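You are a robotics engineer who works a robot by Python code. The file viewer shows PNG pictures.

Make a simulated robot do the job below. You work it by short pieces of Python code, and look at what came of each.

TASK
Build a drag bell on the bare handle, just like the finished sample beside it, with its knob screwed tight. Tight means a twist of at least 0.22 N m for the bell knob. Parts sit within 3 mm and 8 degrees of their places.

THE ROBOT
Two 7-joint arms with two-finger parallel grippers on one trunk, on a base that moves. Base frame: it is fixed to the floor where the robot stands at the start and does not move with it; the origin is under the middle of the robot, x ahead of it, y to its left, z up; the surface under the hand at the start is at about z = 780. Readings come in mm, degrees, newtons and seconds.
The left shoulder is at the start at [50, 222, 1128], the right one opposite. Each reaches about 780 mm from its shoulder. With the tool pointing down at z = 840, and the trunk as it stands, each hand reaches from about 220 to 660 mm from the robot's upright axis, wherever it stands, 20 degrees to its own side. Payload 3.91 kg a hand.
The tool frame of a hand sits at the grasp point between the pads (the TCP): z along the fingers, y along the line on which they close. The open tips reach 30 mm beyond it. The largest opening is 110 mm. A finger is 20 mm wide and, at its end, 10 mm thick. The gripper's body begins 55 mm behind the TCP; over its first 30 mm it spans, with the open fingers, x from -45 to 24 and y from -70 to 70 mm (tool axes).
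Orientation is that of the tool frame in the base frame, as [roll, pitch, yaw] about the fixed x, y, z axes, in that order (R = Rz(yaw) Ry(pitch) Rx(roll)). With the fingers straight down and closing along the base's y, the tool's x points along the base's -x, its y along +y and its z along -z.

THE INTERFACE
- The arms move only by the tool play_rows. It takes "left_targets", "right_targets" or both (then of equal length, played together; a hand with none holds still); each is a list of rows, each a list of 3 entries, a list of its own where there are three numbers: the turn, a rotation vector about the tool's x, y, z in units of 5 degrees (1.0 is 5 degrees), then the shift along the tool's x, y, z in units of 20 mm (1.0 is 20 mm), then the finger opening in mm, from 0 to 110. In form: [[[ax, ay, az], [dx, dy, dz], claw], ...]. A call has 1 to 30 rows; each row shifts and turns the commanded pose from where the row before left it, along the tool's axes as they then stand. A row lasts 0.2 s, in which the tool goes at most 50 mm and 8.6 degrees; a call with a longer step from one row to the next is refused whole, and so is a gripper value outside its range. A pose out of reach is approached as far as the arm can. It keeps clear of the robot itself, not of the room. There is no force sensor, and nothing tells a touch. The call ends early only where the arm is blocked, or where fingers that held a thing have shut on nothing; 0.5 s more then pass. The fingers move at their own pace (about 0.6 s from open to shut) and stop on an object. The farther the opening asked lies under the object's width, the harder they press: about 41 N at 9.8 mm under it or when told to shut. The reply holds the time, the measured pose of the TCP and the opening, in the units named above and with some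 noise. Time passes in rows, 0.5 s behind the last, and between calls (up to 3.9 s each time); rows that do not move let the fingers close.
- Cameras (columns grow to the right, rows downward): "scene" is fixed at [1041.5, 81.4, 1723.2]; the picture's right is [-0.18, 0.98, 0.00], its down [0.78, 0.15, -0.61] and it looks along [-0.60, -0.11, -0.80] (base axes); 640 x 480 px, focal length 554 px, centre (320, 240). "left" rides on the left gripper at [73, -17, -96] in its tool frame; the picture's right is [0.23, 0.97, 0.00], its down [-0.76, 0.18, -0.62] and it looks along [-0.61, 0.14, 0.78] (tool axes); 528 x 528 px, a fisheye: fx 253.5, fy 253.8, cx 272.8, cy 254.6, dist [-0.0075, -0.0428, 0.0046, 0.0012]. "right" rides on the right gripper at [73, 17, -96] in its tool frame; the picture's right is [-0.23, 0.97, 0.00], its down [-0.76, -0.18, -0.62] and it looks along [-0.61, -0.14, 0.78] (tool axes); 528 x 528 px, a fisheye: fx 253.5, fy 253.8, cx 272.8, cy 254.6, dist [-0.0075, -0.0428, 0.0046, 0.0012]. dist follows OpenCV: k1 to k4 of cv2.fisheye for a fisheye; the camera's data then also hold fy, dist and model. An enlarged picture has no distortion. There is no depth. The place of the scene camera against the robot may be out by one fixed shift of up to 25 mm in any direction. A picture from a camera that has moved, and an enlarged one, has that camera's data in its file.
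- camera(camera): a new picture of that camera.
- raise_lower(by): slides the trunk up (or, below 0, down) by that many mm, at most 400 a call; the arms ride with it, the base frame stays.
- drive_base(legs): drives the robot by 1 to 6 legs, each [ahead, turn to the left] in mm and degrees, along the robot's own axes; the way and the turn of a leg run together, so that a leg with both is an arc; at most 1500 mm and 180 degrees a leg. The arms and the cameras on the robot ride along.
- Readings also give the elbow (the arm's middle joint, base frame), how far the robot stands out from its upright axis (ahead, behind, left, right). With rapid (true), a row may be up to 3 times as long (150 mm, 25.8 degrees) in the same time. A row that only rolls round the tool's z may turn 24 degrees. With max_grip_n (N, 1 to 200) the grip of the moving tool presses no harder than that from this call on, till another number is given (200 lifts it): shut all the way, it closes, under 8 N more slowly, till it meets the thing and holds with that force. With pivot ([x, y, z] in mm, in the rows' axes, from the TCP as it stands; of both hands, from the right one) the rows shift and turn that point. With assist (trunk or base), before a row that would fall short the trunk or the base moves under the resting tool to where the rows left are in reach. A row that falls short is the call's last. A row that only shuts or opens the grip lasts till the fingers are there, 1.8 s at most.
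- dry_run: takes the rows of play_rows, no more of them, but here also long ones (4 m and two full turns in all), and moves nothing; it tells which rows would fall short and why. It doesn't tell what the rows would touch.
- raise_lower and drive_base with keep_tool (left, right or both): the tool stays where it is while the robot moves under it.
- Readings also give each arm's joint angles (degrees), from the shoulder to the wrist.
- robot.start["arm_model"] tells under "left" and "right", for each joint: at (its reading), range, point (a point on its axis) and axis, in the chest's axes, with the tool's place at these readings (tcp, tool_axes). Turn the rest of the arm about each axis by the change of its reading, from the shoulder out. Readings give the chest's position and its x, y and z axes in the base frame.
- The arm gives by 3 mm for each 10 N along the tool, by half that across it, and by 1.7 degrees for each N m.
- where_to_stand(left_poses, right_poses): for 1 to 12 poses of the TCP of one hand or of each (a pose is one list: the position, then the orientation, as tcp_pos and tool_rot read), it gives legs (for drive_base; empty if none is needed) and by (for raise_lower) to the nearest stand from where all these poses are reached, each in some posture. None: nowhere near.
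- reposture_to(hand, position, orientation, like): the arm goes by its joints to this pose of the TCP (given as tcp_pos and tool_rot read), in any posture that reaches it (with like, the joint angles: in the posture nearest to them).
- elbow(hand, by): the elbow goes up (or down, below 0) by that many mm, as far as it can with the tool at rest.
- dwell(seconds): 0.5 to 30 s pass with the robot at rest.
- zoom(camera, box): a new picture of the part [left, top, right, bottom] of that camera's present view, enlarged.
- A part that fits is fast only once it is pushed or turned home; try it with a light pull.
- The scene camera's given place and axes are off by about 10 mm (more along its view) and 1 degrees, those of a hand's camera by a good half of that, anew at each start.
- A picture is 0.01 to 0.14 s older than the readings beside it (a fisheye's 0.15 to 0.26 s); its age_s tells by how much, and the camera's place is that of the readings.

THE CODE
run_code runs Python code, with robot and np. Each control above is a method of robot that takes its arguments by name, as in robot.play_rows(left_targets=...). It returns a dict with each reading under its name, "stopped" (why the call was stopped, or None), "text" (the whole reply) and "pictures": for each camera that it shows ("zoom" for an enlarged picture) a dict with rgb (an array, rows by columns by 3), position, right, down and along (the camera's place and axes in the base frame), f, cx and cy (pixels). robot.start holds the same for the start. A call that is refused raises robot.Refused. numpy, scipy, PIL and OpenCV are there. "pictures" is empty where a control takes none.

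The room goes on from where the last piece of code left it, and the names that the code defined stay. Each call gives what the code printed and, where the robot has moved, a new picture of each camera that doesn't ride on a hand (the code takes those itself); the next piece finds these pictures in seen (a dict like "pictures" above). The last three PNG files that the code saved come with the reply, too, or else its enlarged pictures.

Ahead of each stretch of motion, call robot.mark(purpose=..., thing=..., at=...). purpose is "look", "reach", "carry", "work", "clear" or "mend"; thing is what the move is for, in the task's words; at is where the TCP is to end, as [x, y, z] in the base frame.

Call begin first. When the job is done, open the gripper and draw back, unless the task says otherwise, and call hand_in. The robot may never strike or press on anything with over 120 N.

Request:
begin()

```text
The code runs in /workdir/runs/start0.
clock: 0.0
left_tcp_pos: [330.5, 85.4, 1124.8]
left_tool_rot: [179.9, -0.1, 180.0]
left_width: 109.9
left_joint angles: [105.9, 29.5, -69.8, 111.3, 114.5, -110.0, 88.6]
left_elbow: [304.6, 352.5, 1208.5]
right_tcp_pos: [351.0, -198.5, 1248.5]
right_tool_rot: [180.0, 0.0, 179.9]
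right_width: 110.1
right_joint angles: [139.3, 42.3, -94.8, 92.8, -49.9, 115.2, -121.7]
right_elbow: [204.7, -411.4, 1303.7]
trunk travel left (down, up): [-370.0, 112.0]
robot x, y, heading: [-1.0, -3.7, 0.0]
stands out: [398.0, 293.0, 418.0, 472.0]
chest position: [0.7, 0.2, 1127.9]
chest axes: [[1.0, 0.0, 0.0], [0.0, 1.0, 0.0], [0.0, 0.0, 1.0]]
at 0 s; pictures: scene
```

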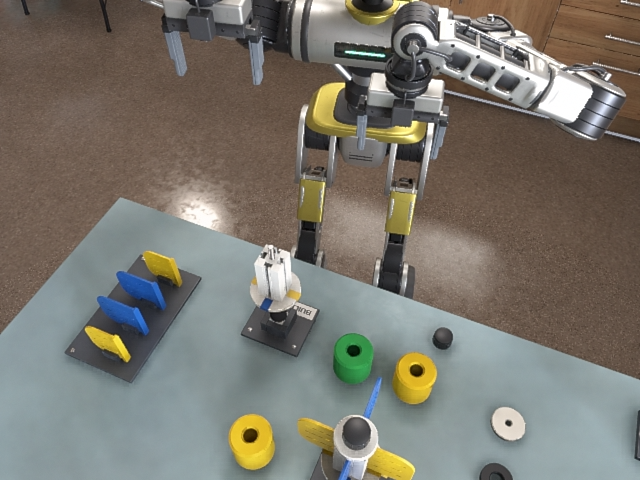

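```python
from PIL import Image
import json
print({k:(v if k not in('pictures',) else list(v)) for k,v in robot.start.items() if k!='text'})
def save(p,name):
    Image.fromarray(p['rgb']).save(name)
r=robot.camera(camera='left'); pl=r['pictures']['left']; save(pl,'l.png')
r=robot.camera(camera='right'); pr=r['pictures']['right']; save(pr,'r.png')
r=robot.zoom(camera='scene',box=[220,230,340,370]); save(r['pictures']['zoom'],'z.png')
print({k:v for k,v in pl.items() if k!='rgb'})
print({k:v for k,v in r['pictures']['zoom'].items() if k!='rgb'})
```

```text
{'stopped': None, 'clock': 0.0, 'left_tcp_pos': [330.5, 85.4, 1124.8], 'left_tool_rot': [179.9, -0.1, 180.0], 'left_width': 109.9, 'left_joint angles': [105.9, 29.5, -69.8, 111.3, 114.5, -110.0, 88.6], 'left_elbow': [304.6, 352.5, 1208.5], 'right_tcp_pos': [351.0, -198.5, 1248.5], 'right_tool_rot': [180.0, 0.0, 179.9], 'right_width': 110.1, 'right_joint angles': [139.3, 42.3, -94.8, 92.8, -49.9, 115.2, -121.7], 'right_elbow': [204.7, -411.4, 1303.7], 'trunk travel left (down, up)': [-370.0, 112.0], 'robot x, y, heading': [-1.0, -3.7, 0.0], 'stands out': [398.0, 293.0, 418.0, 472.0], 'chest position': [0.7, 0.2, 1127.9], 'chest axes': [[1.0, 0.0, 0.0], [0.0, 1.0, 0.0], [0.0, 0.0, 1.0]], 'pictures': ['scene', 'right', 'left'], 'arm_model': {'left': {'at': [105.94, 29.54, -69.75, 111.26, 114.49, -109.99, 88.62], 'range': [[-66.0, 170.0], [-23.0, 147.0], [-147.0, 147.0], [2.0, 144.0], [-164.0, 164.0], [-115.0, 115.0], [-172.0, 172.0]], 'point': [[50.0, 157.8, 0.0], [50.0, 222.2, 0.0], [124.7, 266.3, 21.3], [305.9, 352.7, 80.3], [326.2, 269.3, 119.6], [330.6, 85.4, 186.5], [330.6, 85.4, 131.5]], 'axis': [[0.0, -1.0, 0.0], [-0.2746, 0.0, 0.9616], [-0.8365, -0.4931, -0.2389], [0.4217, -0.301, -0.8553], [-0.0227, 0.9395, -0.3419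], [-0.9997, -0.0241, 0.0002], [0.0002, -0.0001, 1.0]], 'slides': [False, False, False, False, False, False, False], 'tcp': [330.6, 85.4, -3.5], 'tool_axes': [[-1.0, 0.0, 0.0002], [0.0, 1.0, 0.0001], [-0.0002, 0.0001, -1.0]]}, 'right': {'at': [139.33, 42.26, -94.81, 92.77, -49.92, 115.16, -121.74], 'range': [[-66.0, 170.0], [-23.0, 147.0], [-147.0, 147.0], [2.0, 144.0], [-164.0, 164.0], [-115.0, 115.0], [-172.0, 172.0]], 'point': [[50.0, -157.8, 0.0], [50.0, -222.2, 0.0], [93.1, -282.3, 50.1], [203.5, -407.6, 176.2], [257.6, -349.4, 227.1], [350.9, -198.8, 310.5], [350.9, -198.8, 255.5]], 'axis': [[0.0, -1.0, 0.0], [0.7585, 0.0, -0.6516], [0.4823, -0.6724, 0.5614], [-0.7191, 0.0621, 0.6921], [0.4764, 0.7692, 0.4259], [-0.8501, 0.5266, -0.0002], [0.0006, 0.0006, -1.0]], 'slides': [False, False, False, False, False, False, False], 'tcp': [351.0, -198.7, 120.5], 'tool_axes': [[-1.0, 0.0007, -0.0006], [0.0007, 1.0, 0.0006], [0.0006, 0.0006, -1.0]]}}}
{'position': array([ 257.4,   68.8, 1220.8]), 'right': array([-0.228 ,  0.9736,  0.    ]), 'down': array([0.7607, 0.1782, 0.6242]), 'along': array([ 0.6077,  0.1424, -0.7813]), 'f': 253.5, 'cx': 272.8, 'cy': 254.6, 'fy': 253.8, 'dist': array([-0.0075, -0.0428,  0.0046,  0.0012]), 'model': 'fisheye', 'age_s': 0.198}
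{'position': array([1041.5,   81.4, 1723.2]), 'right': array([-0.1829,  0.9831,  0.    ]), 'down': array([ 0.7816,  0.1454, -0.6066]), 'along': array([-0.5963, -0.111 , -0.795 ]), 'f': 1898.1, 'cx': 457.1, 'cy': 34.3, 'age_s': 0.03}
at 0 s; pictures: l.png, r.png, z.png
```

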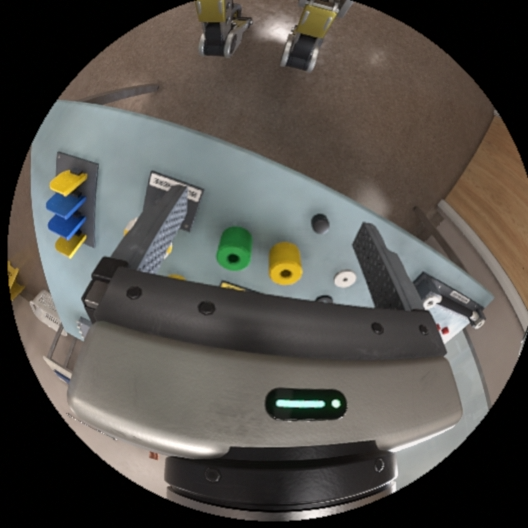

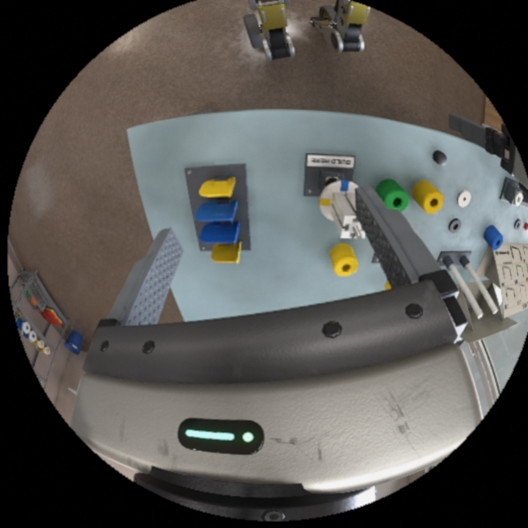

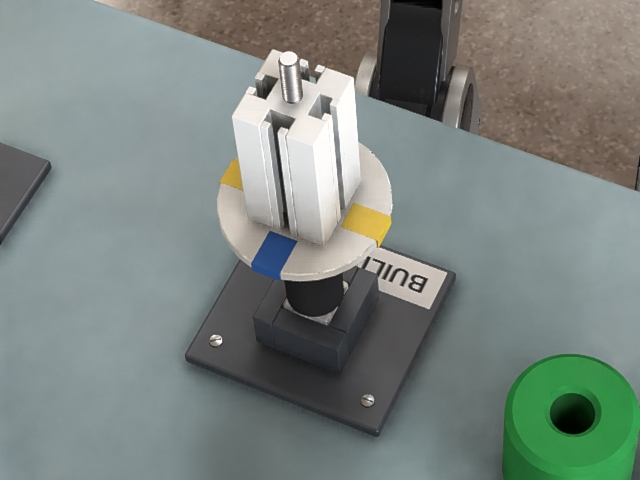

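```python
def Z(cam,box,name):
    r=robot.zoom(camera=cam,box=box); p=r['pictures']['zoom']; save(p,name); return p
zs=Z('scene',[285,370,425,480],'z1.png')
zr=Z('scene',[60,240,210,390],'z2.png')
zp=Z('scene',[400,310,640,480],'z3.png')
```

```text
at 0 s; pictures: z1.png, z2.png, z3.png
```

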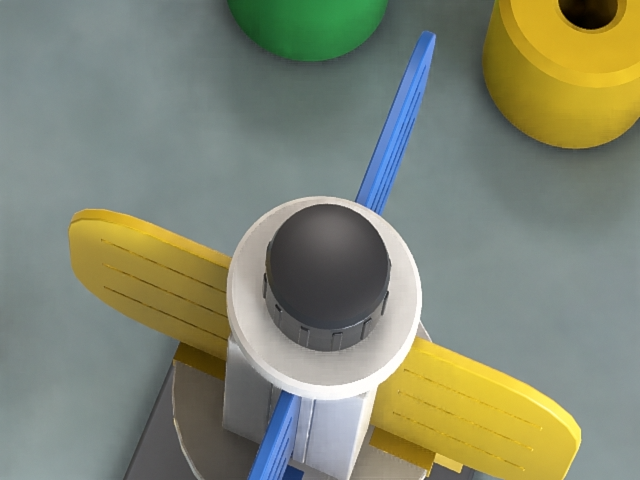

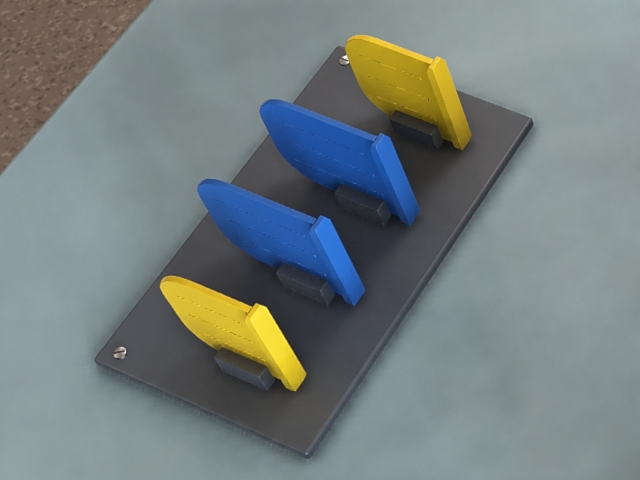

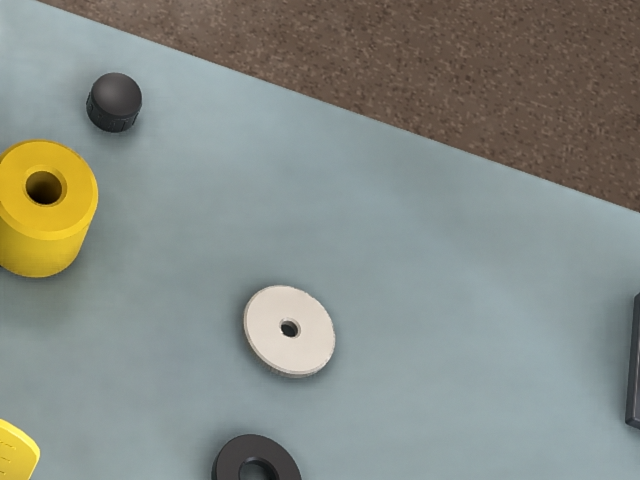

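```python
a=Z('right',[420,160,528,320],'z1.png')
b=Z('left',[400,250,500,350],'z2.png')
c=Z('right',[170,155,280,275],'z3.png')
```

```text
at 0 s; pictures: z1.png, z2.png, z3.png
```

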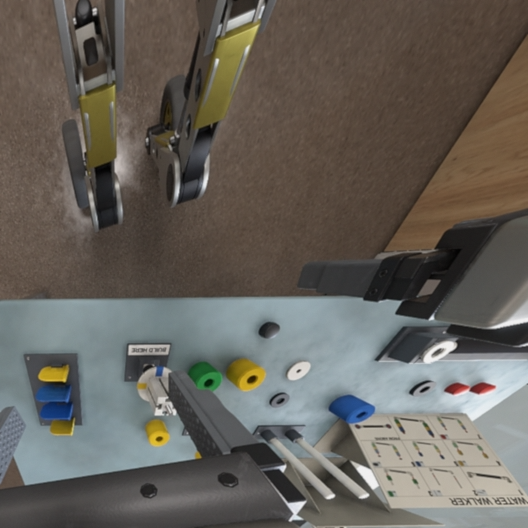

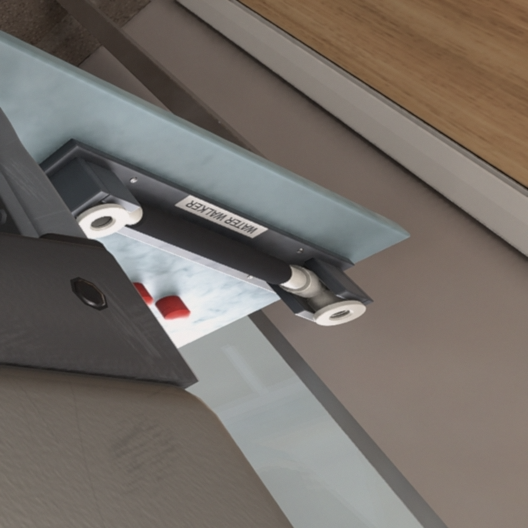

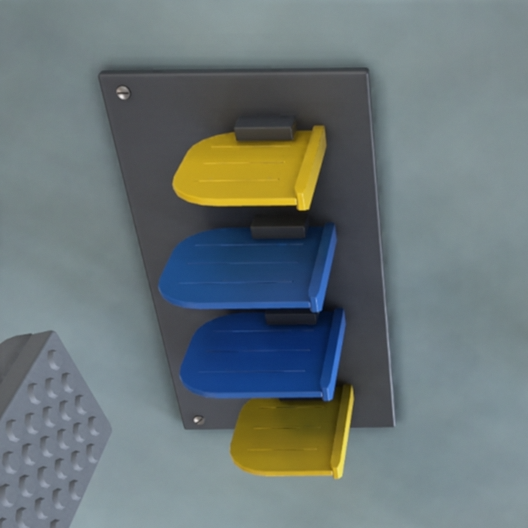

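```python
a=Z('right',[485,235,528,305],'z1.png')
b=Z('right',[300,145,390,255],'z2.png')
c=Z('scene',[245,238,305,318],'z3.png')
for p in (a,b,c): print({k:v for k,v in p.items() if k!='rgb'})
```

```text
{'position': array([ 278.2, -182.1, 1344. ]), 'right': array([ 2.278e-01,  9.737e-01, -3.000e-04]), 'down': array([ 0.7616, -0.178 ,  0.6231]), 'along': array([ 0.6067, -0.1422, -0.7822]), 'f': 732.9, 'cx': -853.7, 'cy': 178.6, 'age_s': 0.198}
{'position': array([ 278.2, -182.1, 1344. ]), 'right': array([ 2.278e-01,  9.737e-01, -3.000e-04]), 'down': array([ 0.7616, -0.178 ,  0.6231]), 'along': array([ 0.6067, -0.1422, -0.7822]), 'f': 1037.8, 'cx': -73.7, 'cy': 526.2, 'age_s': 0.198}
{'position': array([1041.5,   81.4, 1723.2]), 'right': array([-0.1829,  0.9831,  0.    ]), 'down': array([ 0.7816,  0.1454, -0.6066]), 'along': array([-0.5963, -0.111 , -0.795 ]), 'f': 3321.6, 'cx': 590.0, 'cy': 12.0, 'age_s': 0.03}
at 0 s; pictures: z1.png, z2.png, z3.png
```

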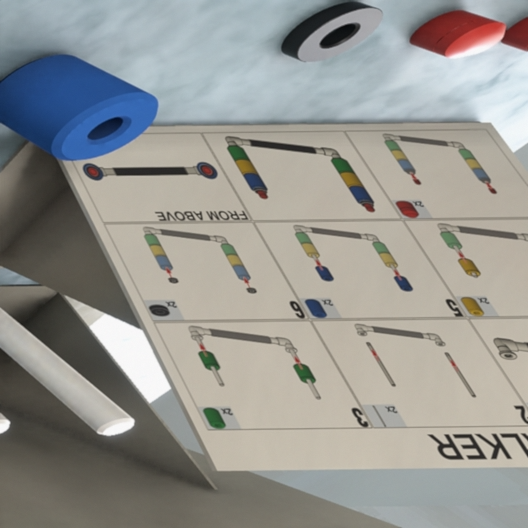

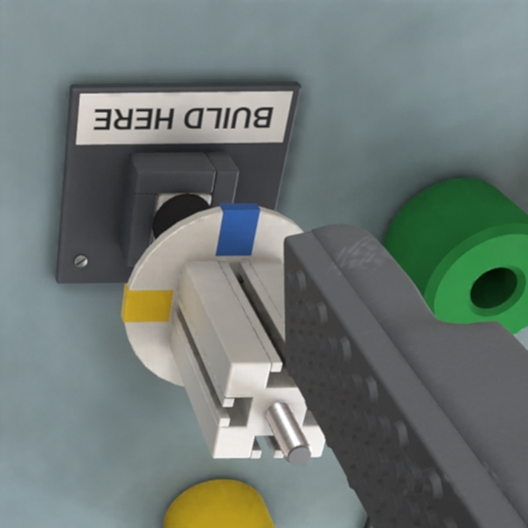

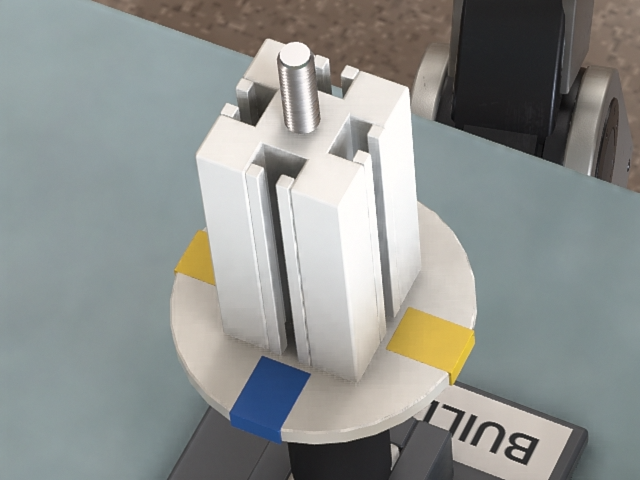

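```python
import cv2
from scipy.spatial.transform import Rotation as Rot
from scipy.optimize import least_squares
np.set_printoptions(precision=2,suppress=True,linewidth=150)
V={}
def Z(cam,box,name,key=None):
    r=robot.zoom(camera=cam,box=[int(round(x)) for x in box]); p=dict(r['pictures']['zoom']); p['cam']=cam
    p['read']={k:v for k,v in r.items() if k not in('pictures','text')}
    if name: save(p,name)
    if key: V[key]=p
    return p
def ray(p,uv):
    u,v=uv
    if p.get('model')=='fisheye':
        K=np.array([[p['f'],0,p['cx']],[0,p['fy'],p['cy']],[0,0,1]])
        x,y=cv2.fisheye.undistortPoints(np.array([[[u,v]]],float),K,np.array(p['dist']))[0,0]
    else:
        x=(u-p['cx'])/p['f']; y=(v-p['cy'])/p['f']
    d=p['right']*x+p['down']*y+p['along']
    return np.array(p['position'],float),d/np.linalg.norm(d)
def tri(obs):
    A=np.zeros((3,3));b=np.zeros(3);rs=[ray(p,uv) for p,uv in obs]
    for o,d in rs:
        M=np.eye(3)-np.outer(d,d);A+=M;b+=M@o
    X=np.linalg.solve(A,b)
    return X,[round(float(np.linalg.norm(np.cross(X-o,d))),2) for o,d in rs]
def onz(p,uv,z):
    o,d=ray(p,uv);return o+d*(z-o[2])/d[2]
print('stud',tri([(c,(294,54)),(b,(299,456))]))
s_r=Z('scene',[60,240,210,390],'z1.png','s_rack')
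r_r=Z('right',[170,155,280,275],'z2.png','r0_rack')
l_r=Z('left',[35,140,115,270],'z3.png','l0_rack')
print(r_r['read'])
for n,u1,u2 in [('screw near',(344,60),(123,93)),('screw far',(120,353),(198,420)),('c near l',(533,118),(369,70)),('c far l',(308,456),(395,428))]:
    print(n,tri([(s_r,u1),(r_r,u2)]),onz(s_r,u1,786),onz(r_r,u2,786))
```

```text
stud (array([ 535.57,  -93.31, 1010.85]), [0.09, 0.09])
{'stopped': None, '3.94 times; it has an f, cx and cy of its own': ''}
screw near (array([ 430.64, -428.2 ,  750.27]), [6.27, 6.27]) [ 454.06 -402.73  786.  ] [ 422.64 -419.77  786.  ]
screw far (array([ 662.36, -476.57,  758.03]), [7.26, 7.26]) [ 674.36 -452.29  786.  ] [ 646.52 -470.29  786.  ]
c near l (array([ 452.07, -285.77,  747.98]), [3.25, 3.25]) [ 474.85 -268.22  786.  ] [ 441.81 -282.17  786.  ]
c far l (array([ 703.61, -339.81,  757.25]), [5.64, 5.64]) [ 713.63 -321.37  786.  ] [ 684.83 -337.57  786.  ]
at 0 s; pictures: z1.png, z2.png, z3.png
```

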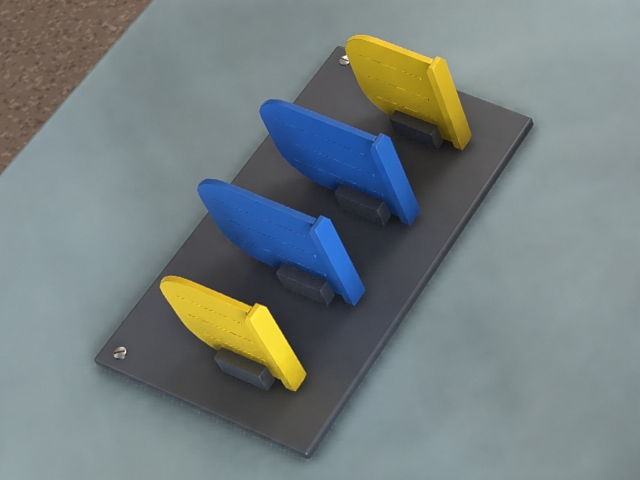

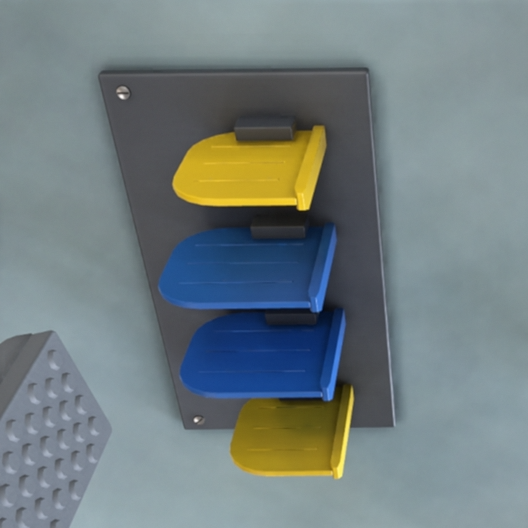

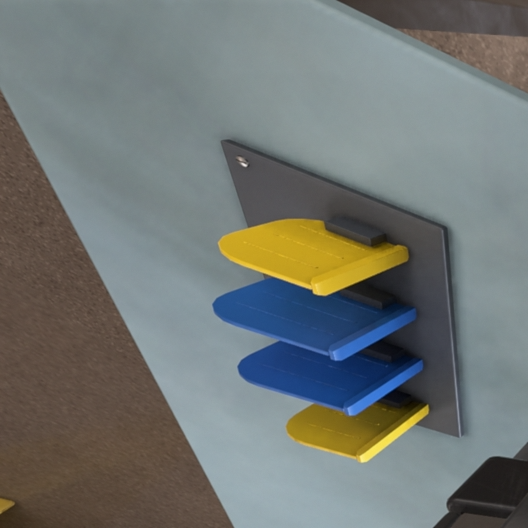

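```python
R0=robot.camera(camera='scene'); print({k:v for k,v in R0.items() if k!='pictures'})
Z('scene',[150,0,280,100],'z1.png','s_rg')
Z('scene',[340,70,470,170],'z2.png','s_lg')
Z('scene',[230,285,330,360],'z3.png','s_base');
```

```text
{'stopped': None, 'text': 'taken', 'taken': ''}
at 0 s; pictures: z1.png, z2.png, z3.png
```

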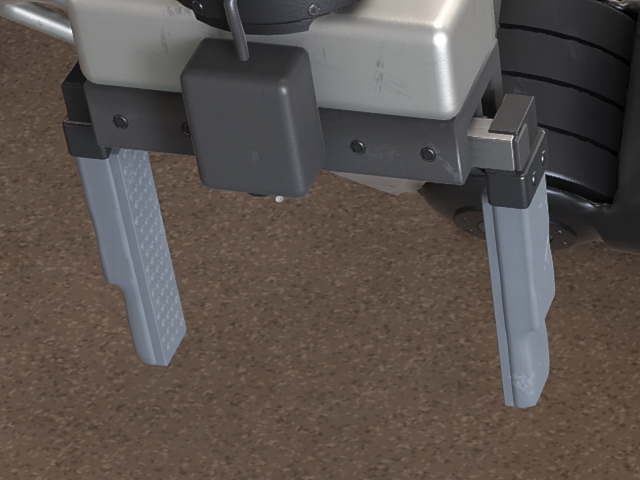

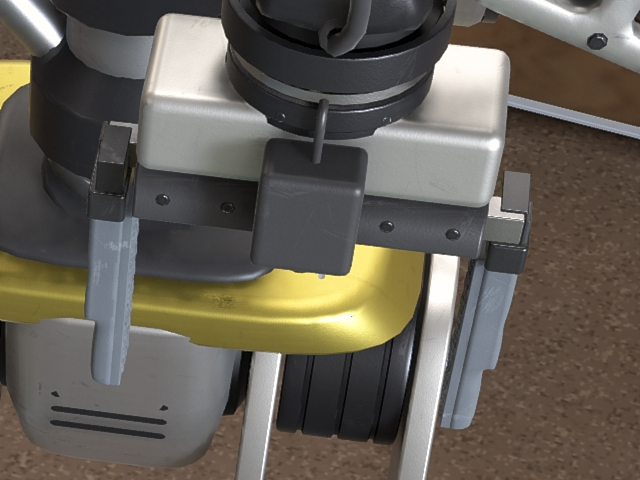

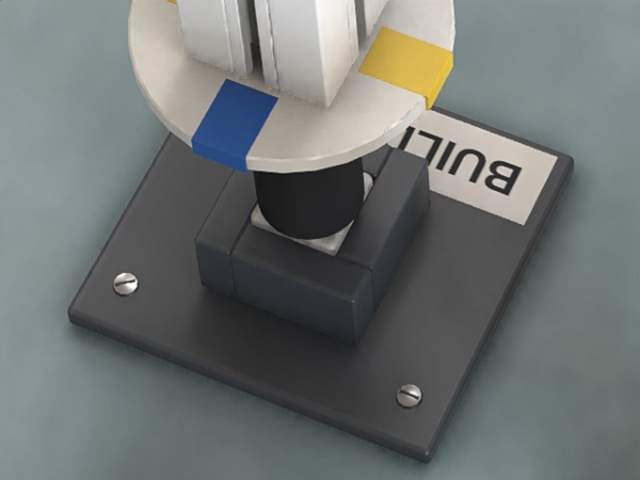

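```python
Z('left',[130,160,260,280],'z1.png','l0_base')
Z('left',[255,200,385,310],'z2.png','l0_parts')
Z('right',[370,140,480,240],'z3.png','r0_parts');
```

```text
at 0 s; pictures: z1.png, z2.png, z3.png
```

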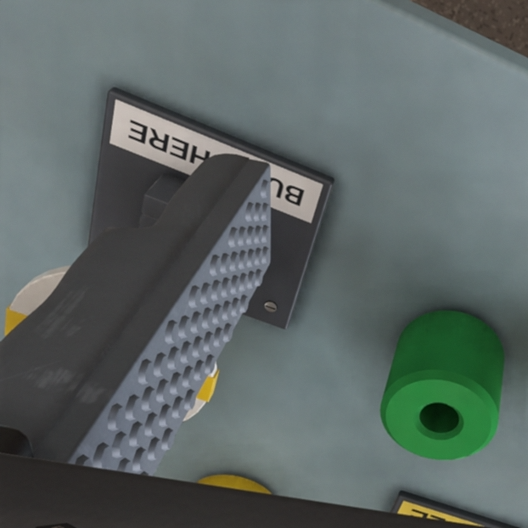

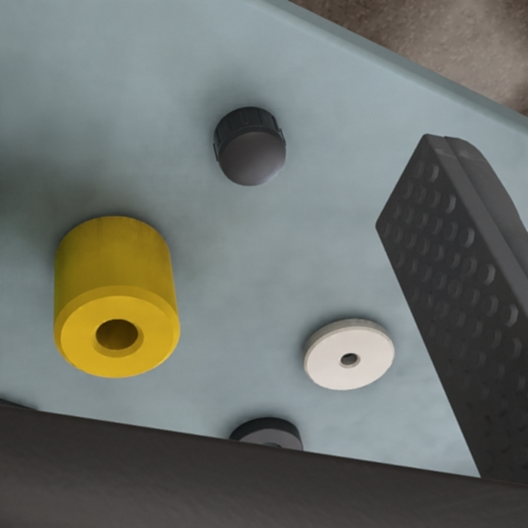

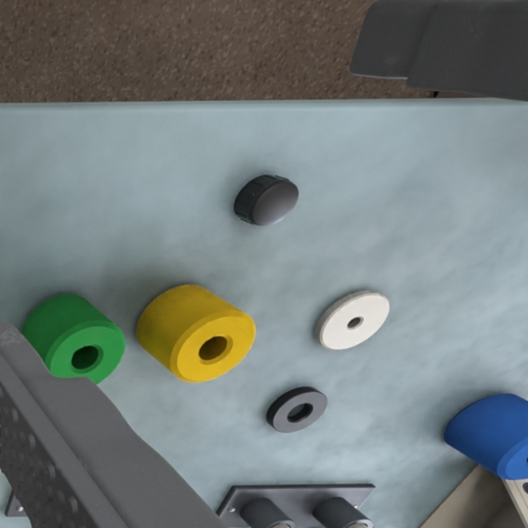

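```python
V['r0_hub']=b; b['cam']='right'; V['s_hub']=c; c['cam']='scene'
Z('scene',[320,315,540,480],'z1.png','s_parts')
Z('right',[130,210,220,300],'z2.png','r0_fl')
Z('right',[330,165,420,255],'z3.png','r0_fr');
```

```text
at 0 s; pictures: z1.png, z2.png, z3.png
```

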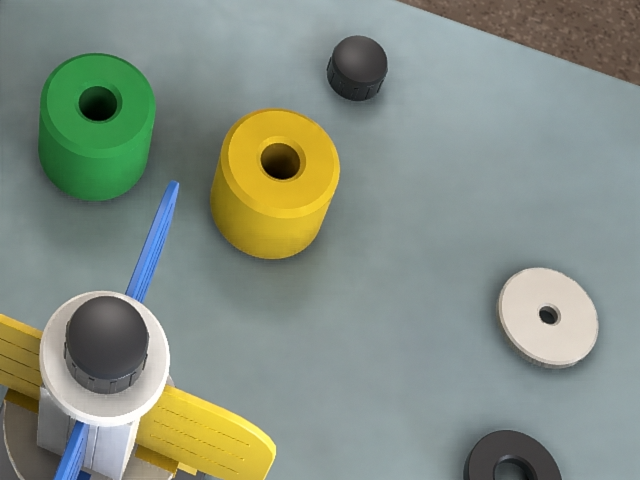

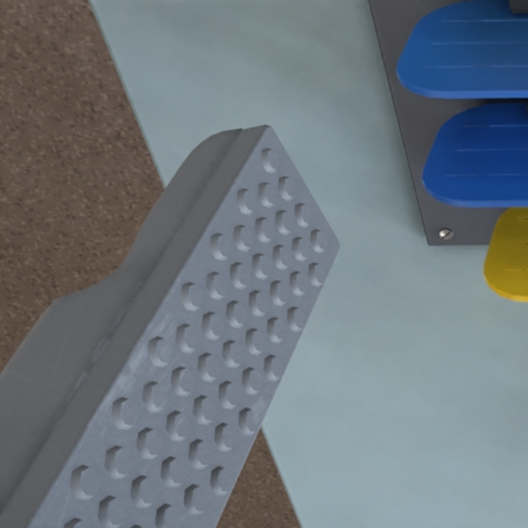

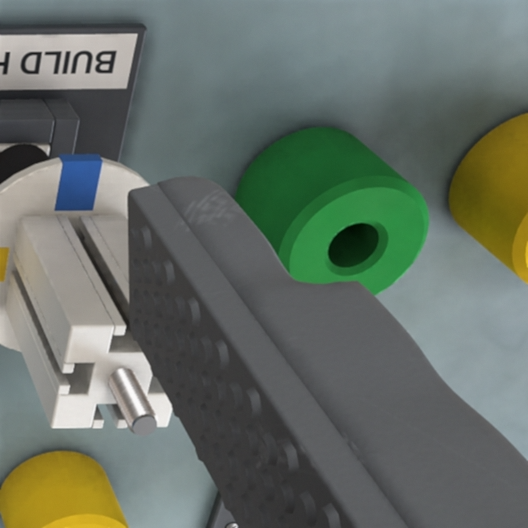

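```python
def pose_of(r,h):
    return np.array(r[h+'_tcp_pos'],float),Rot.from_euler('xyz',r[h+'_tool_rot'],degrees=True).as_matrix()
S0=robot.start
for k in V: V[k]['stop']={'s':'scene','r':'r0','l':'l0'}[k[0]]
STOP={'r0':(np.array([351.0,-198.6,1248.4]),pose_of(S0,'right')[1]),'l0':(np.array([330.55,85.4,1124.6]),Rot.from_euler('xyz',[180,0,180],degrees=True).as_matrix())}
OBS=[] # (view,point,uv,sigma)
def ob(view,d,s=1.2):
    for k,uv in d.items(): OBS.append((view,k,np.array(uv,float),s))
ob('s_rack',{'rs1':(344,60),'rs2':(120,353),'rc_nl':(533,118),'rc_fl':(308,455),'rc_fr':(95,360),'rc_nr':(336,46)})
ob('r0_rack',{'rs1':(123,93),'rs2':(198,420),'rc_nl':(369,71),'rc_fl':(395,428),'rc_fr':(184,429),'rc_nr':(99,74)})
ob('l0_rack',{'rs1':(243,162),'rc_nl':(446,227),'rc_fl':(461,437),'rc_nr':(221,141)})
ob('s_base',{'bs_r':(125,283),'bs_l':(409,395),'lab_nl':(557,157),'lab_fl':(524,225),'bc_fr':(68,312),'bc_fl':(429,456),'bc_nl':(574,158)})
ob('r0_hub',{'bs_r':(81,262),'lab_nl':(293,91),'lab_fl':(283,143),'lab_nr':(80,93),'lab_fr':(76,145),'stud':(299,456),'bc_fr':(57,282),'bc_nl':(301,85)})
ob('l0_base',{'bs_l':(270,307),'lab_nl':(323,184),'lab_fl':(311,223),'lab_nr':(116,99),'lab_fr':(110,143),'green':(439,420),'bc_fl':(286,328),'bc_nl':(333,180)})
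ob('s_hub',{'stud':(294,54)})
ob('s_parts',{'green':(98,102),'yellow':(281,160),'cap':(549,315)})
ob('l0_parts',{'yellow':(117,336),'cap':(349.5,360)})
ob('r0_parts',{'yellow':(215,349),'cap':(355,323),'green':(87,358)})
ob('r0_fr',{'green':(355,247)})
# tool-fixed points: ('T',stop,sx,sy,halfwidth)
FOB=[]
def fob(view,stop,sx,sy,hw,uv,s=2.0): FOB.append((view,stop,sx,sy,hw,np.array(uv,float),s))
fob('l0_base','l0',1,-1,55,(270,163));fob('l0_base','l0',-1,-1,55,(271,262))
fob('l0_parts','l0',1,1,55,(425,134));fob('l0_parts','l0',-1,1,55,(376,226))
fob('r0_fl','r0',1,-1,55,(269,124));fob('r0_fl','r0',-1,-1,55,(340,244))
fob('r0_fr','r0',1,1,55,(128,190));fob('r0_fr','r0',-1,1,55,(130,334),3)
fob('s_rg','r0',-1,-1,55,(167,366));fob('s_rg','r0',1,-1,55,(186,331));fob('s_rg','r0',-1,1,55,(505,405))
fob('s_lg','l0',-1,-1,55,(119,384));fob('s_lg','l0',-1,1,55,(442,427))
def campose(p,C,D=None):
    Rn=np.stack([p['right'],p['down'],p['along']],1).astype(float)
    u,_,vt=np.linalg.svd(Rn);Rn=u@vt
    d=C[p['cam']]
    o=np.array(p['position'])+Rn@d[:3];R=Rn@Rot.from_rotvec(np.radians(d[3:6])).as_matrix()
    if D is not None and p.get('stop') in D:
        e=D[p['stop']];t=STOP[p['stop']][0];E=Rot.from_rotvec(np.radians(e[3:])).as_matrix()
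        o=t+e[:3]+E@(o-t);R=E@R
    return o,R
def projc(p,o,R,X):
    Y=(np.atleast_2d(X)-o)@R
    if p.get('model')=='fisheye':
        r=np.hypot(Y[:,0],Y[:,1]);th=np.arctan2(r,Y[:,2]);k=p['dist']
        td=th*(1+k[0]*th**2+k[1]*th**4+k[2]*th**6+k[3]*th**8)
        return np.stack([p['cx']+p['f']*td*Y[:,0]/r,p['cy']+p['fy']*td*Y[:,1]/r],1)
    return np.stack([p['cx']+p['f']*Y[:,0]/Y[:,2],p['cy']+p['f']*Y[:,1]/Y[:,2]],1)
CAL={k:np.zeros(6) for k in('scene','left','right')};DS={};PT={}
def proj(p,X):
    if isinstance(p,str):p=V[p]
    return projc(p,*campose(p,CAL,DS),X)
def corr(p):
    if isinstance(p,str):p=V[p]
    o,R=campose(p,CAL,DS);q=dict(p);q.update(position=o,right=R[:,0],down=R[:,1],along=R[:,2]);return q
LEVEL=[['rs1','rs2'],['rc_nl','rc_fl','rc_fr','rc_nr'],['bs_r','bs_l'],['lab_nl','lab_fl','lab_nr','lab_fr','bc_fr','bc_fl','bc_nl']]
EXTRA=[]
def BA(verbose=True):
    global FING
    names=sorted({o[1] for o in OBS});stops=sorted(STOP)
    for n in names:
        if n not in PT:
            oo=[(corr(v),uv) for v,k,uv,s in OBS if k==n]
            PT[n]=tri(oo)[0] if len({V[v]['stop'] for v,k,uv,s in OBS if k==n})>1 else onz(*oo[0],900)
    x0=np.concatenate([CAL['scene'],CAL['left'],CAL['right'],[10,30,0]]+[DS.get(s,np.zeros(6)) for s in stops]+[PT[n] for n in names])
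    def un(x):
        C={'scene':x[:6],'left':x[6:12],'right':x[12:18]};F=x[18:21]
        D={s:x[21+6*i:27+6*i] for i,s in enumerate(stops)};k=21+6*len(stops)
        P={n:x[k+3*i:k+3*i+3] for i,n in enumerate(names)};return C,F,D,P
    def res(x):
        C,F,D,P=un(x);r=[];cp={}
        def g(v):
            if v not in cp: cp[v]=campose(V[v],C,D)
            return cp[v]
        for v,k,uv,s in OBS: r.append((projc(V[v],*g(v),P[k])[0]-uv)/s)
        for v,st,sx,sy,hw,uv,s in FOB:
            t,R=STOP[st];e=D[st];E=Rot.from_rotvec(np.radians(e[3:])).as_matrix()
            X=t+e[:3]+E@R@np.array([sx*F[0],sy*(hw+F[2]),F[1]])
            r.append((projc(V[v],*g(v),X)[0]-uv)/s)
        r.append(C['scene']/[18,18,22,1,1,1]);r.append(C['left']/[4,4,5,.5,.5,.5]);r.append(C['right']/[4,4,5,.5,.5,.5])
        r.append((F-[10,30,0])/[1,.7,.5])
        for s in stops: r.append(D[s]/[.25,.25,.25,.06,.06,.06])
        for L in LEVEL:
            z=np.array([P[n][2] for n in L if n in P]);r.append((z-z.mean())/.4)
        for f in EXTRA: r.append(np.atleast_1d(f(P)))
        return np.concatenate(r)
    sol=least_squares(res,x0,loss='soft_l1',f_scale=2)
    C,F,D,P=un(sol.x);CAL.update(C);DS.update(D);PT.update(P);FING=F
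    sd=un(np.sqrt(np.diag(np.linalg.pinv(sol.jac.T@sol.jac))))
    if verbose:
        for k in C:print(k,C[k],'+-',sd[0][k])
        print('finger',F,'cost',sol.cost)
        for n in names:print(n,P[n],'+-',sd[3][n])
        rr=res(sol.x)
        for i,o in enumerate(OBS+FOB):
            e=rr[2*i:2*i+2]
            if np.hypot(*e)>2:print('  big',o[:4] if i>=len(OBS) else o[:2],e)
BA()
```

```text
scene [  1.57 -20.66  -2.56   0.21   0.17   0.1 ] +- [2.96 4.09 2.12 0.25 0.17 0.11]
left [-2.21  2.43 -7.5  -0.21 -0.2   0.27] +- [0.5  0.81 0.93 0.25 0.15 0.12]
right [ 6.04 -1.08 -0.5  -0.21  0.31  0.18] +- [0.43 0.66 0.89 0.19 0.14 0.11]
finger [ 9.6  30.14  0.41] cost 19.764616282687946
bc_fl [583.11 -43.29 785.19] +- [1.29 0.89 2.12]
bc_fr [ 556.78 -159.3   785.26] +- [1.35 0.94 2.11]
bc_nl [476.72 -19.75 784.96] +- [1.28 0.83 2.1 ]
bs_l [566.5  -52.64 787.95] +- [1.31 0.87 2.2 ]
bs_r [ 545.77 -144.3   788.  ] +- [1.35 0.91 2.19]
cap [641.01 342.55 786.11] +- [1.53 1.65 2.51]
green [582.43  60.75 847.03] +- [1.22 0.92 1.96]
lab_fl [503.83 -30.24 785.81] +- [1.28 0.83 2.1 ]
lab_fr [ 480.41 -137.81  785.45] +- [1.32 0.95 2.11]
lab_nl [478.3  -24.67 785.63] +- [1.27 0.82 2.09]
lab_nr [ 454.61 -132.04  785.45] +- [1.3  0.93 2.1 ]
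rc_fl [ 687.9  -327.89  785.96] +- [1.69 1.34 2.46]
rc_fr [ 654.77 -473.25  785.96] +- [1.82 1.8  2.45]
rc_nl [ 445.21 -272.79  785.84] +- [1.42 1.16 2.44]
rc_nr [ 413.37 -419.12  785.95] +- [1.56 1.69 2.46]
rs1 [ 425.17 -409.    788.18] +- [1.52 1.62 2.51]
rs2 [ 648.61 -459.61  788.11] +- [1.8  1.74 2.51]
stud [ 521.38  -90.92 1032.92] +- [0.77 0.59 1.19]
yellow [599.71 172.46 846.39] +- [1.28 1.11 2.02]
  big ('l0_rack', 'rc_nl') [-1.77  1.09]
at 0 s; pictures: none, as the robot has not moved
```

```python
Z('scene',[252,240,294,272],'z1.png','s_hubtop')
Z('scene',[136,245,192,290],'z2.png','s_f1')
Z('scene',[80,320,138,366],'z3.png','s_f4');
```

```text
at 0 s; pictures: z1.png, z2.png, z3.png
```

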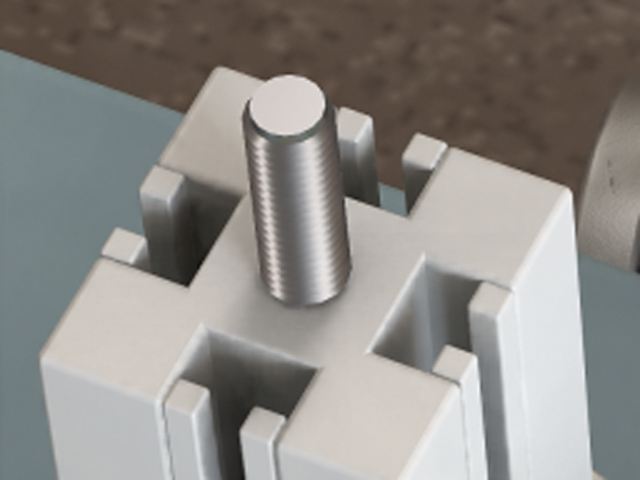

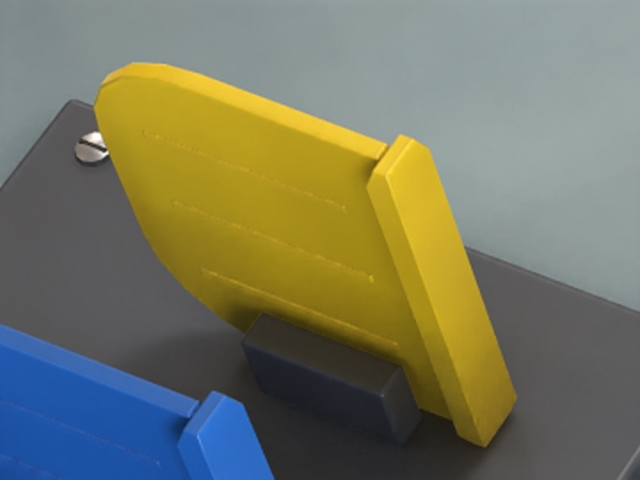

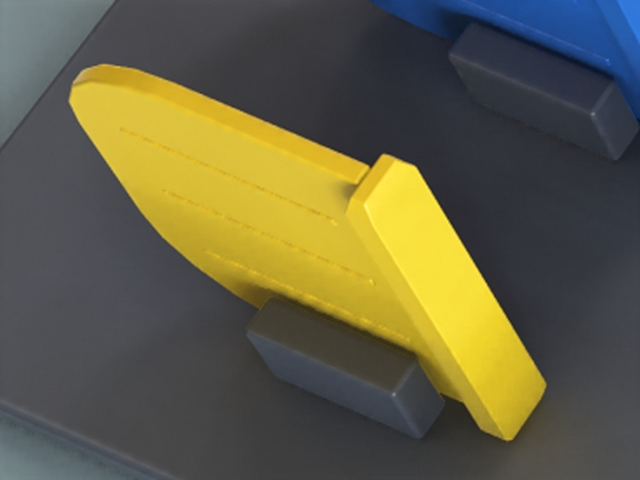

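```python
Z('right',[332,205,372,245],'z1.png','r0_hubtop')
Z('right',[192,172,244,226],'z2.png','r0_f12')
Z('right',[196,216,248,268],'z3.png','r0_f34');
```

```text
at 0 s; pictures: z1.png, z2.png, z3.png
```

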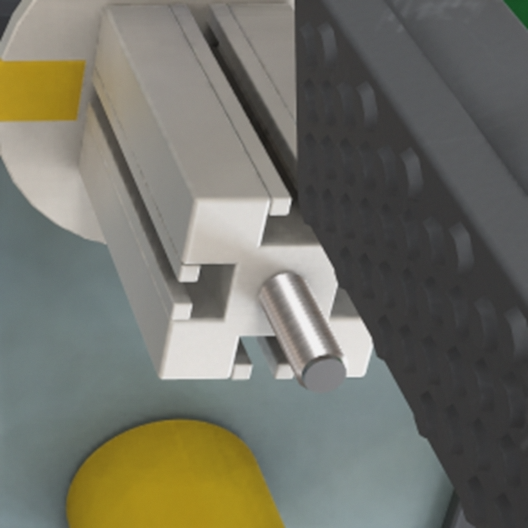

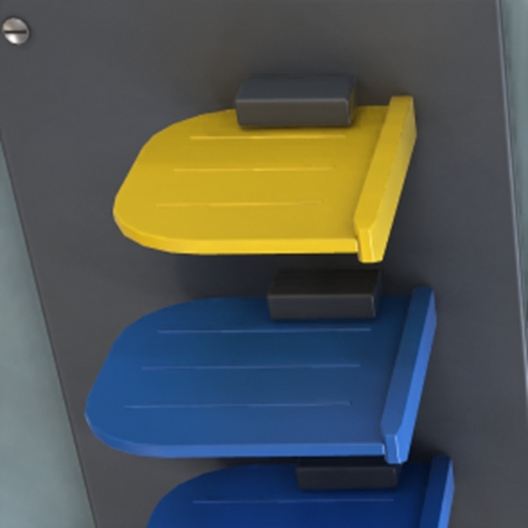

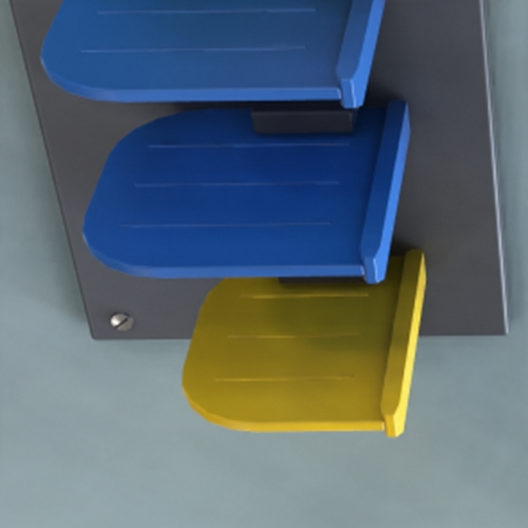

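```python
ob('s_hubtop',{'h_fr':(40,358),'h_nr':(218,66),'h_nl':(571,189),'sF_r':(204,323),'sF_l':(320,369),'sL_f':(370,353),'sL_n':(426,253),'sR_f':(189,288),'sN_l':(408,218),'stud':(288,105)},2.5)
ob('r0_hubtop',{'h_nr':(195,198),'h_fr':(161,379),'h_fl':(366,378),'sR_n':(236,264),'sR_f':(226,319),'sN_r':(260,246),'sF_r':(240,336),'sL_f':(335,317),'stud':(324,375)},2)
ob('s_hub',{'h_fl':(337,193)},1.5)
LEVEL.append(['h_fr','h_nr','h_nl','h_fl','sF_r','sF_l','sL_f','sL_n','sR_f','sR_n','sN_l','sN_r'])
ob('s_f1',{'ft1':(396,157)},2);ob('s_f1',{'ft2':(205,414)},2);ob('s_f4',{'ft4':(374,180)},2);ob('s_rack',{'ft3':(317,224)},1.2)
ob('r0_f12',{'ft1':(369,256),'ft2':(393,456)},2);ob('r0_f34',{'ft3':(372,277),'ft4':(393,431),'ft2':(351,101)},2)
BA()
YAW=-12.75
def UV(yaw): 
    a=np.radians(yaw);return np.array([np.cos(a),np.sin(a),0]),np.array([-np.sin(a),np.cos(a),0])
U,W=UV(YAW);EZ=np.array([0,0,1.])
hc=np.mean([PT[k] for k in('h_fr','h_nr','h_nl','h_fl')],0);print('hub',hc)
B=np.stack([U,W,EZ],1)
for k in LEVEL[-1]+['stud','ft1','ft2','ft3','ft4','rc_nl','rc_fl','rc_fr','rc_nr','bc_fr','bc_fl','bc_nl']:print(k,(PT[k]-hc)@B)
q=corr('s_hubtop')
for uv in [(181,378),(209,389),(193,414),(167,405),(257,406),(286,418),(270,444),(241,433),(484,281),(511,291),(496,318),(470,308),(446,345),(473,355),(459,380),(432,370)]:
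    print(uv,(onz(q,uv,hc[2])-hc)@B)
```

```text
Traceback (most recent call last):
  File "code12", line 8, in <module>
    BA()
    ~~^^
  File "code9", line 61, in BA
    PT[n]=tri(oo)[0] if len({V[v]['stop'] for v,k,uv,s in OBS if k==n})>1 else onz(*oo[0],900)
                             ~~~~^^^^^^^^
KeyError: 'stop'
at 0 s; pictures: none, as the robot has not moved
```

```python
for k in V: V[k]['stop']={'s':'scene','r':'r0','l':'l0'}[k[0]]
CUR={'scene':'scene','left':'l0','right':'r0'}
def Z(cam,box,name=None,key=None):
    r=robot.zoom(camera=cam,box=[int(round(x)) for x in box]); p=dict(r['pictures']['zoom']); p['cam']=cam;p['stop']=CUR[cam]
    if name: save(p,name)
    if key: V[key]=p
    return p
BA()
YAW=-12.75
def UV(yaw): 
    a=np.radians(yaw);return np.array([np.cos(a),np.sin(a),0]),np.array([-np.sin(a),np.cos(a),0])
U,W=UV(YAW);EZ=np.array([0,0,1.])
hc=np.mean([PT[k] for k in('h_fr','h_nr','h_nl','h_fl')],0);print('hub',hc)
B=np.stack([U,W,EZ],1)
for k in LEVEL[-1]+['stud','ft1','ft2','ft3','ft4','rc_nl','rc_fl','rc_fr','rc_nr','bc_fr','bc_fl','bc_nl']:print(k,(PT[k]-hc)@B)
q=corr('s_hubtop')
for uv in [(181,378),(209,389),(193,414),(167,405),(257,406),(286,418),(270,444),(241,433),(484,281),(511,291),(496,318),(470,308),(446,345),(473,355),(459,380),(432,370)]:
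    print(uv,(onz(q,uv,hc[2])-hc)@B)
```

```text
scene [  4.08 -18.72  -2.59   0.33   0.02   0.09] +- [2.63 3.94 2.1  0.25 0.16 0.11]
left [-2.11  2.61 -7.47 -0.15 -0.23  0.26] +- [0.5  0.8  0.9  0.24 0.15 0.12]
right [ 6.18 -1.03 -0.45 -0.18  0.26  0.16] +- [0.42 0.66 0.84 0.18 0.13 0.11]
finger [ 9.6  30.14  0.41] cost 35.785484868423424
bc_fl [582.84 -43.57 785.06] +- [1.27 0.89 2.09]
bc_fr [ 556.54 -159.7   785.13] +- [1.33 0.94 2.08]
bc_nl [476.39 -20.17 784.86] +- [1.27 0.83 2.07]
bs_l [566.21 -52.95 787.76] +- [1.3  0.87 2.17]
bs_r [ 545.49 -144.7   787.81] +- [1.34 0.91 2.16]
cap [640.55 342.02 785.82] +- [1.52 1.63 2.46]
ft1 [ 474.13 -308.89  878.22] +- [1.18 1.05 1.83]
ft2 [ 532.01 -322.67  877.73] +- [1.2  1.03 1.77]
ft3 [ 590.75 -336.35  876.95] +- [1.35 1.16 1.93]
ft4 [ 648.49 -349.05  877.46] +- [1.38 1.19 1.91]
green [582.21  60.46 846.7 ] +- [1.21 0.92 1.94]
h_fl [ 545.1   -75.13 1004.36] +- [0.96 0.66 1.33]
h_fr [ 537.87 -116.26 1002.73] +- [0.81 0.6  1.22]
h_nl [ 505.49  -64.6  1002.88] +- [0.88 0.59 1.26]
h_nr [ 495.6  -106.99 1002.5 ] +- [0.77 0.55 1.19]
lab_fl [503.52 -30.63 785.69] +- [1.27 0.83 2.07]
lab_fr [ 480.12 -138.18  785.33] +- [1.31 0.95 2.08]
lab_nl [477.98 -25.09 785.54] +- [1.26 0.82 2.06]
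lab_nr [ 454.33 -132.4   785.34] +- [1.29 0.93 2.07]
rc_fl [ 687.8  -328.33  785.71] +- [1.67 1.34 2.43]
rc_fr [ 654.77 -473.94  785.71] +- [1.8  1.79 2.43]
rc_nl [ 444.94 -273.34  785.64] +- [1.4  1.16 2.41]
rc_nr [ 413.11 -419.93  785.74] +- [1.54 1.7  2.43]
rs1 [ 424.92 -409.77  787.98] +- [1.51 1.61 2.49]
rs2 [ 648.59 -460.28  787.86] +- [1.77 1.73 2.49]
sF_l [ 533.96  -86.08 1002.88] +- [0.87 0.63 1.26]
sF_r [ 530.34  -99.83 1002.91] +- [0.8  0.59 1.21]
sL_f [ 530.65  -81.03 1002.71] +- [0.81 0.62 1.22]
sL_n [ 516.82  -78.3  1002.88] +- [0.88 0.61 1.26]
sN_l [ 512.57  -81.3  1002.88] +- [0.88 0.6  1.26]
sN_r [ 509.25  -95.12 1002.88] +- [0.91 0.65 1.26]
sR_f [ 525.84 -102.56 1002.7 ] +- [0.8  0.58 1.21]
sR_n [ 512.43  -99.96 1002.88] +- [0.92 0.66 1.26]
stud [ 521.29  -90.78 1032.56] +- [0.72 0.54 1.14]
yellow [599.43 172.19 846.08] +- [1.28 1.11 2.  ]
  big ('l0_rack', 'rc_nl') [-1.75  1.06]
  big ('r0_hubtop', 'h_fl') [-1.2  -1.85]
  big ('s_hub', 'h_fl') [0.58 2.05]
hub [ 521.02  -90.75 1003.12]
h_fr [ 22.07 -21.17  -0.38]
h_nr [-21.21 -21.45  -0.62]
h_nl [-20.91  22.07  -0.24]
h_fl [20.05 20.55  1.24]
sF_r [11.1 -6.8 -0.2]
sF_l [11.6   7.41 -0.24]
sL_f [ 7.25 11.61 -0.4 ]
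sL_n [-6.84 11.21 -0.24]
sR_f [  7.31 -10.46  -0.41]
sR_n [ -6.34 -10.88  -0.24]
sN_l [-10.33   7.35  -0.24]
sN_r [-10.51  -6.86  -0.24]
stud [ 0.28  0.03 29.45]
ft1 [   2.42 -223.11 -124.9 ]
ft2 [  61.91 -223.78 -125.38]
ft3 [ 122.22 -224.16 -126.16]
ft4 [ 181.34 -223.81 -125.66]
rc_nl [ -33.9  -194.88 -217.48]
rc_fl [ 215.11 -194.92 -217.4 ]
rc_fr [ 215.03 -344.23 -217.41]
rc_nr [ -32.6  -344.88 -217.37]
bc_fr [  49.86  -59.41 -217.99]
bc_fl [  49.89   59.66 -218.06]
bc_nl [ -59.1    58.99 -218.26]
(181, 378) [18.71 -5.76  0.  ]
(209, 389) [18.81 -2.33  0.  ]
(193, 414) [22.42 -2.44  0.  ]
(167, 405) [22.47 -5.54  0.  ]
(257, 406) [18.78  3.41  0.  ]
(286, 418) [18.96  6.98 -0.  ]
(270, 444) [22.68  6.91  0.  ]
(241, 433) [22.62  3.41  0.  ]
(484, 281) [-5.78 18.73  0.  ]
(511, 291) [-5.73 22.    0.  ]
(496, 318) [-1.83 22.05  0.  ]
(470, 308) [-1.92 18.89  0.  ]
(446, 345) [ 3.53 18.62  0.  ]
(473, 355) [ 3.58 21.88  0.  ]
(459, 380) [ 7.15 21.91  0.  ]
(432, 370) [ 7.11 18.66  0.  ]
at 0 s; pictures: none, as the robot has not moved
```

```python
sc=dict(robot.camera(camera='scene')['pictures']['scene']);sc['cam']='scene';sc['stop']='scene';V['s_full0']=sc
q=corr(sc)
for uv in [(121,197),(380,288),(639,380)]: X=onz(q,uv,780);print('edge',X,(X-hc)@B)
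zs['cam']='scene';zs['stop']='scene';V['s_sample']=zs;q=corr(zs)
for n,uv,z in [('cap c',(324,291),1011),('capL',(227,290),1011),('capR',(422,296),1011),('yel r tip',(70,222),985),('yel l tip',(581,440),985),('blue n tip',(428,33),990)]:
    X=onz(q,uv,z);print(n,X,(X-hc)@B)
def onplane(p,uv,P0,n):
    o,d=ray(p,uv);return o+d*((P0-o)@n)/(d@n)
q=corr('s_f4');P0=PT['ft4']+2*U
for uv in [(69,102),(76,89),(98,82),(130,86),(355,185),(163,237),(200,270),(255,305),(122,128),(336,223),(165,190),(373,283),(205,251),(410,340),(460,400)]:
    print(uv,(onplane(q,uv,P0,U)-PT['ft4'])@B)
q=corr('r0_f12');P0=PT['ft2']-2*U
for uv in [(86,412),(99,436),(128,444),(384,442),(120,335),(160,306),(200,298),(411,295),(123,407),(351,403)]:
    print(uv,(onplane(q,uv,P0,U)-PT['ft2'])@B)
print('knob',tri([(corr('s_parts'),(358,66)),(corr('l0_parts'),(250,148)),(corr('r0_parts'),(267,200))]))
def P6(p,yaw):return [float(x) for x in p]+[180,0,float((yaw+180)%360-180)]
rp=[P6(PT['ft4']-38*W-5*EZ,YAW+90),P6(PT['ft1']-38*W-5*EZ,YAW+90),P6(hc-53*W+100*EZ,YAW+90),P6(hc+53*W+100*EZ,YAW-90),P6(hc+53*U+100*EZ,YAW+180),P6(hc-53*U+100*EZ,YAW)]
lp=[P6([640,342,812],180),P6([480,215,820],180),P6(hc+80*EZ,180)]
print(robot.where_to_stand(left_poses=lp,right_poses=rp))
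```

```text
edge [ 261.06 -529.34  780.  ] [-156.75 -485.16 -223.12]
edge [401.34  91.47 780.  ] [-156.93  151.31 -223.12]
edge [513.74 579.58 780.  ] [-155.04  652.19 -223.12]
cap c [ 785.97   85.25 1011.  ] [219.58 230.13   7.88]
capL [ 790.91   56.8  1011.  ] [230.68 203.47   7.88]
capR [ 782.15  114.12 1011.  ] [209.48 257.45   7.88]
yel r tip [770.48   3.87 985.  ] [222.44 147.34 -18.12]
yel l tip [806.97 166.73 985.  ] [222.08 314.24 -18.12]
blue n tip [689.8  106.88 990.  ] [121.01 230.   -13.12]
(69, 102) [  2.   -68.39 -19.48]
(76, 89) [  2.   -63.62 -11.46]
(98, 82) [  2.   -55.76  -3.35]
(130, 86) [  2.   -47.31   1.37]
(355, 185) [ 2.   -2.43 -0.02]
(163, 237) [  2.   -68.45 -69.21]
(200, 270) [  2.   -64.09 -78.57]
(255, 305) [  2.   -54.5  -84.75]
(122, 128) [  2.   -57.99 -21.12]
(336, 223) [  2.   -14.44 -22.67]
(165, 190) [  2.   -57.88 -43.52]
(373, 283) [  2.   -14.91 -45.19]
(205, 251) [  2.   -58.48 -66.9 ]
(410, 340) [  2.   -14.84 -66.92]
(460, 400) [  2.   -11.48 -87.94]
(86, 412) [ -2.   -89.35 -21.89]
(99, 436) [ -2.   -82.52  -8.6 ]
(128, 444) [ -2.   -73.5   -4.17]
(384, 442) [-2.   -3.23 -4.09]
(120, 335) [ -2.   -90.38 -67.78]
(160, 306) [ -2.   -82.42 -86.48]
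(200, 298) [ -2.   -71.17 -91.64]
(411, 295) [ -2.    -6.05 -92.48]
(123, 407) [ -2.   -79.55 -24.54]
(351, 403) [ -2.   -15.31 -25.72]
knob (array([498.23, 221.91, 791.13]), [0.2, 0.56, 0.59])
{'stopped': None, 'text': 'legs: [[150.0, 0.0]]\nby: 0.0', 'legs': [[150.0, 0.0]], 'by': 0.0, 'pictures': {}}
at 0 s; pictures: scene
```

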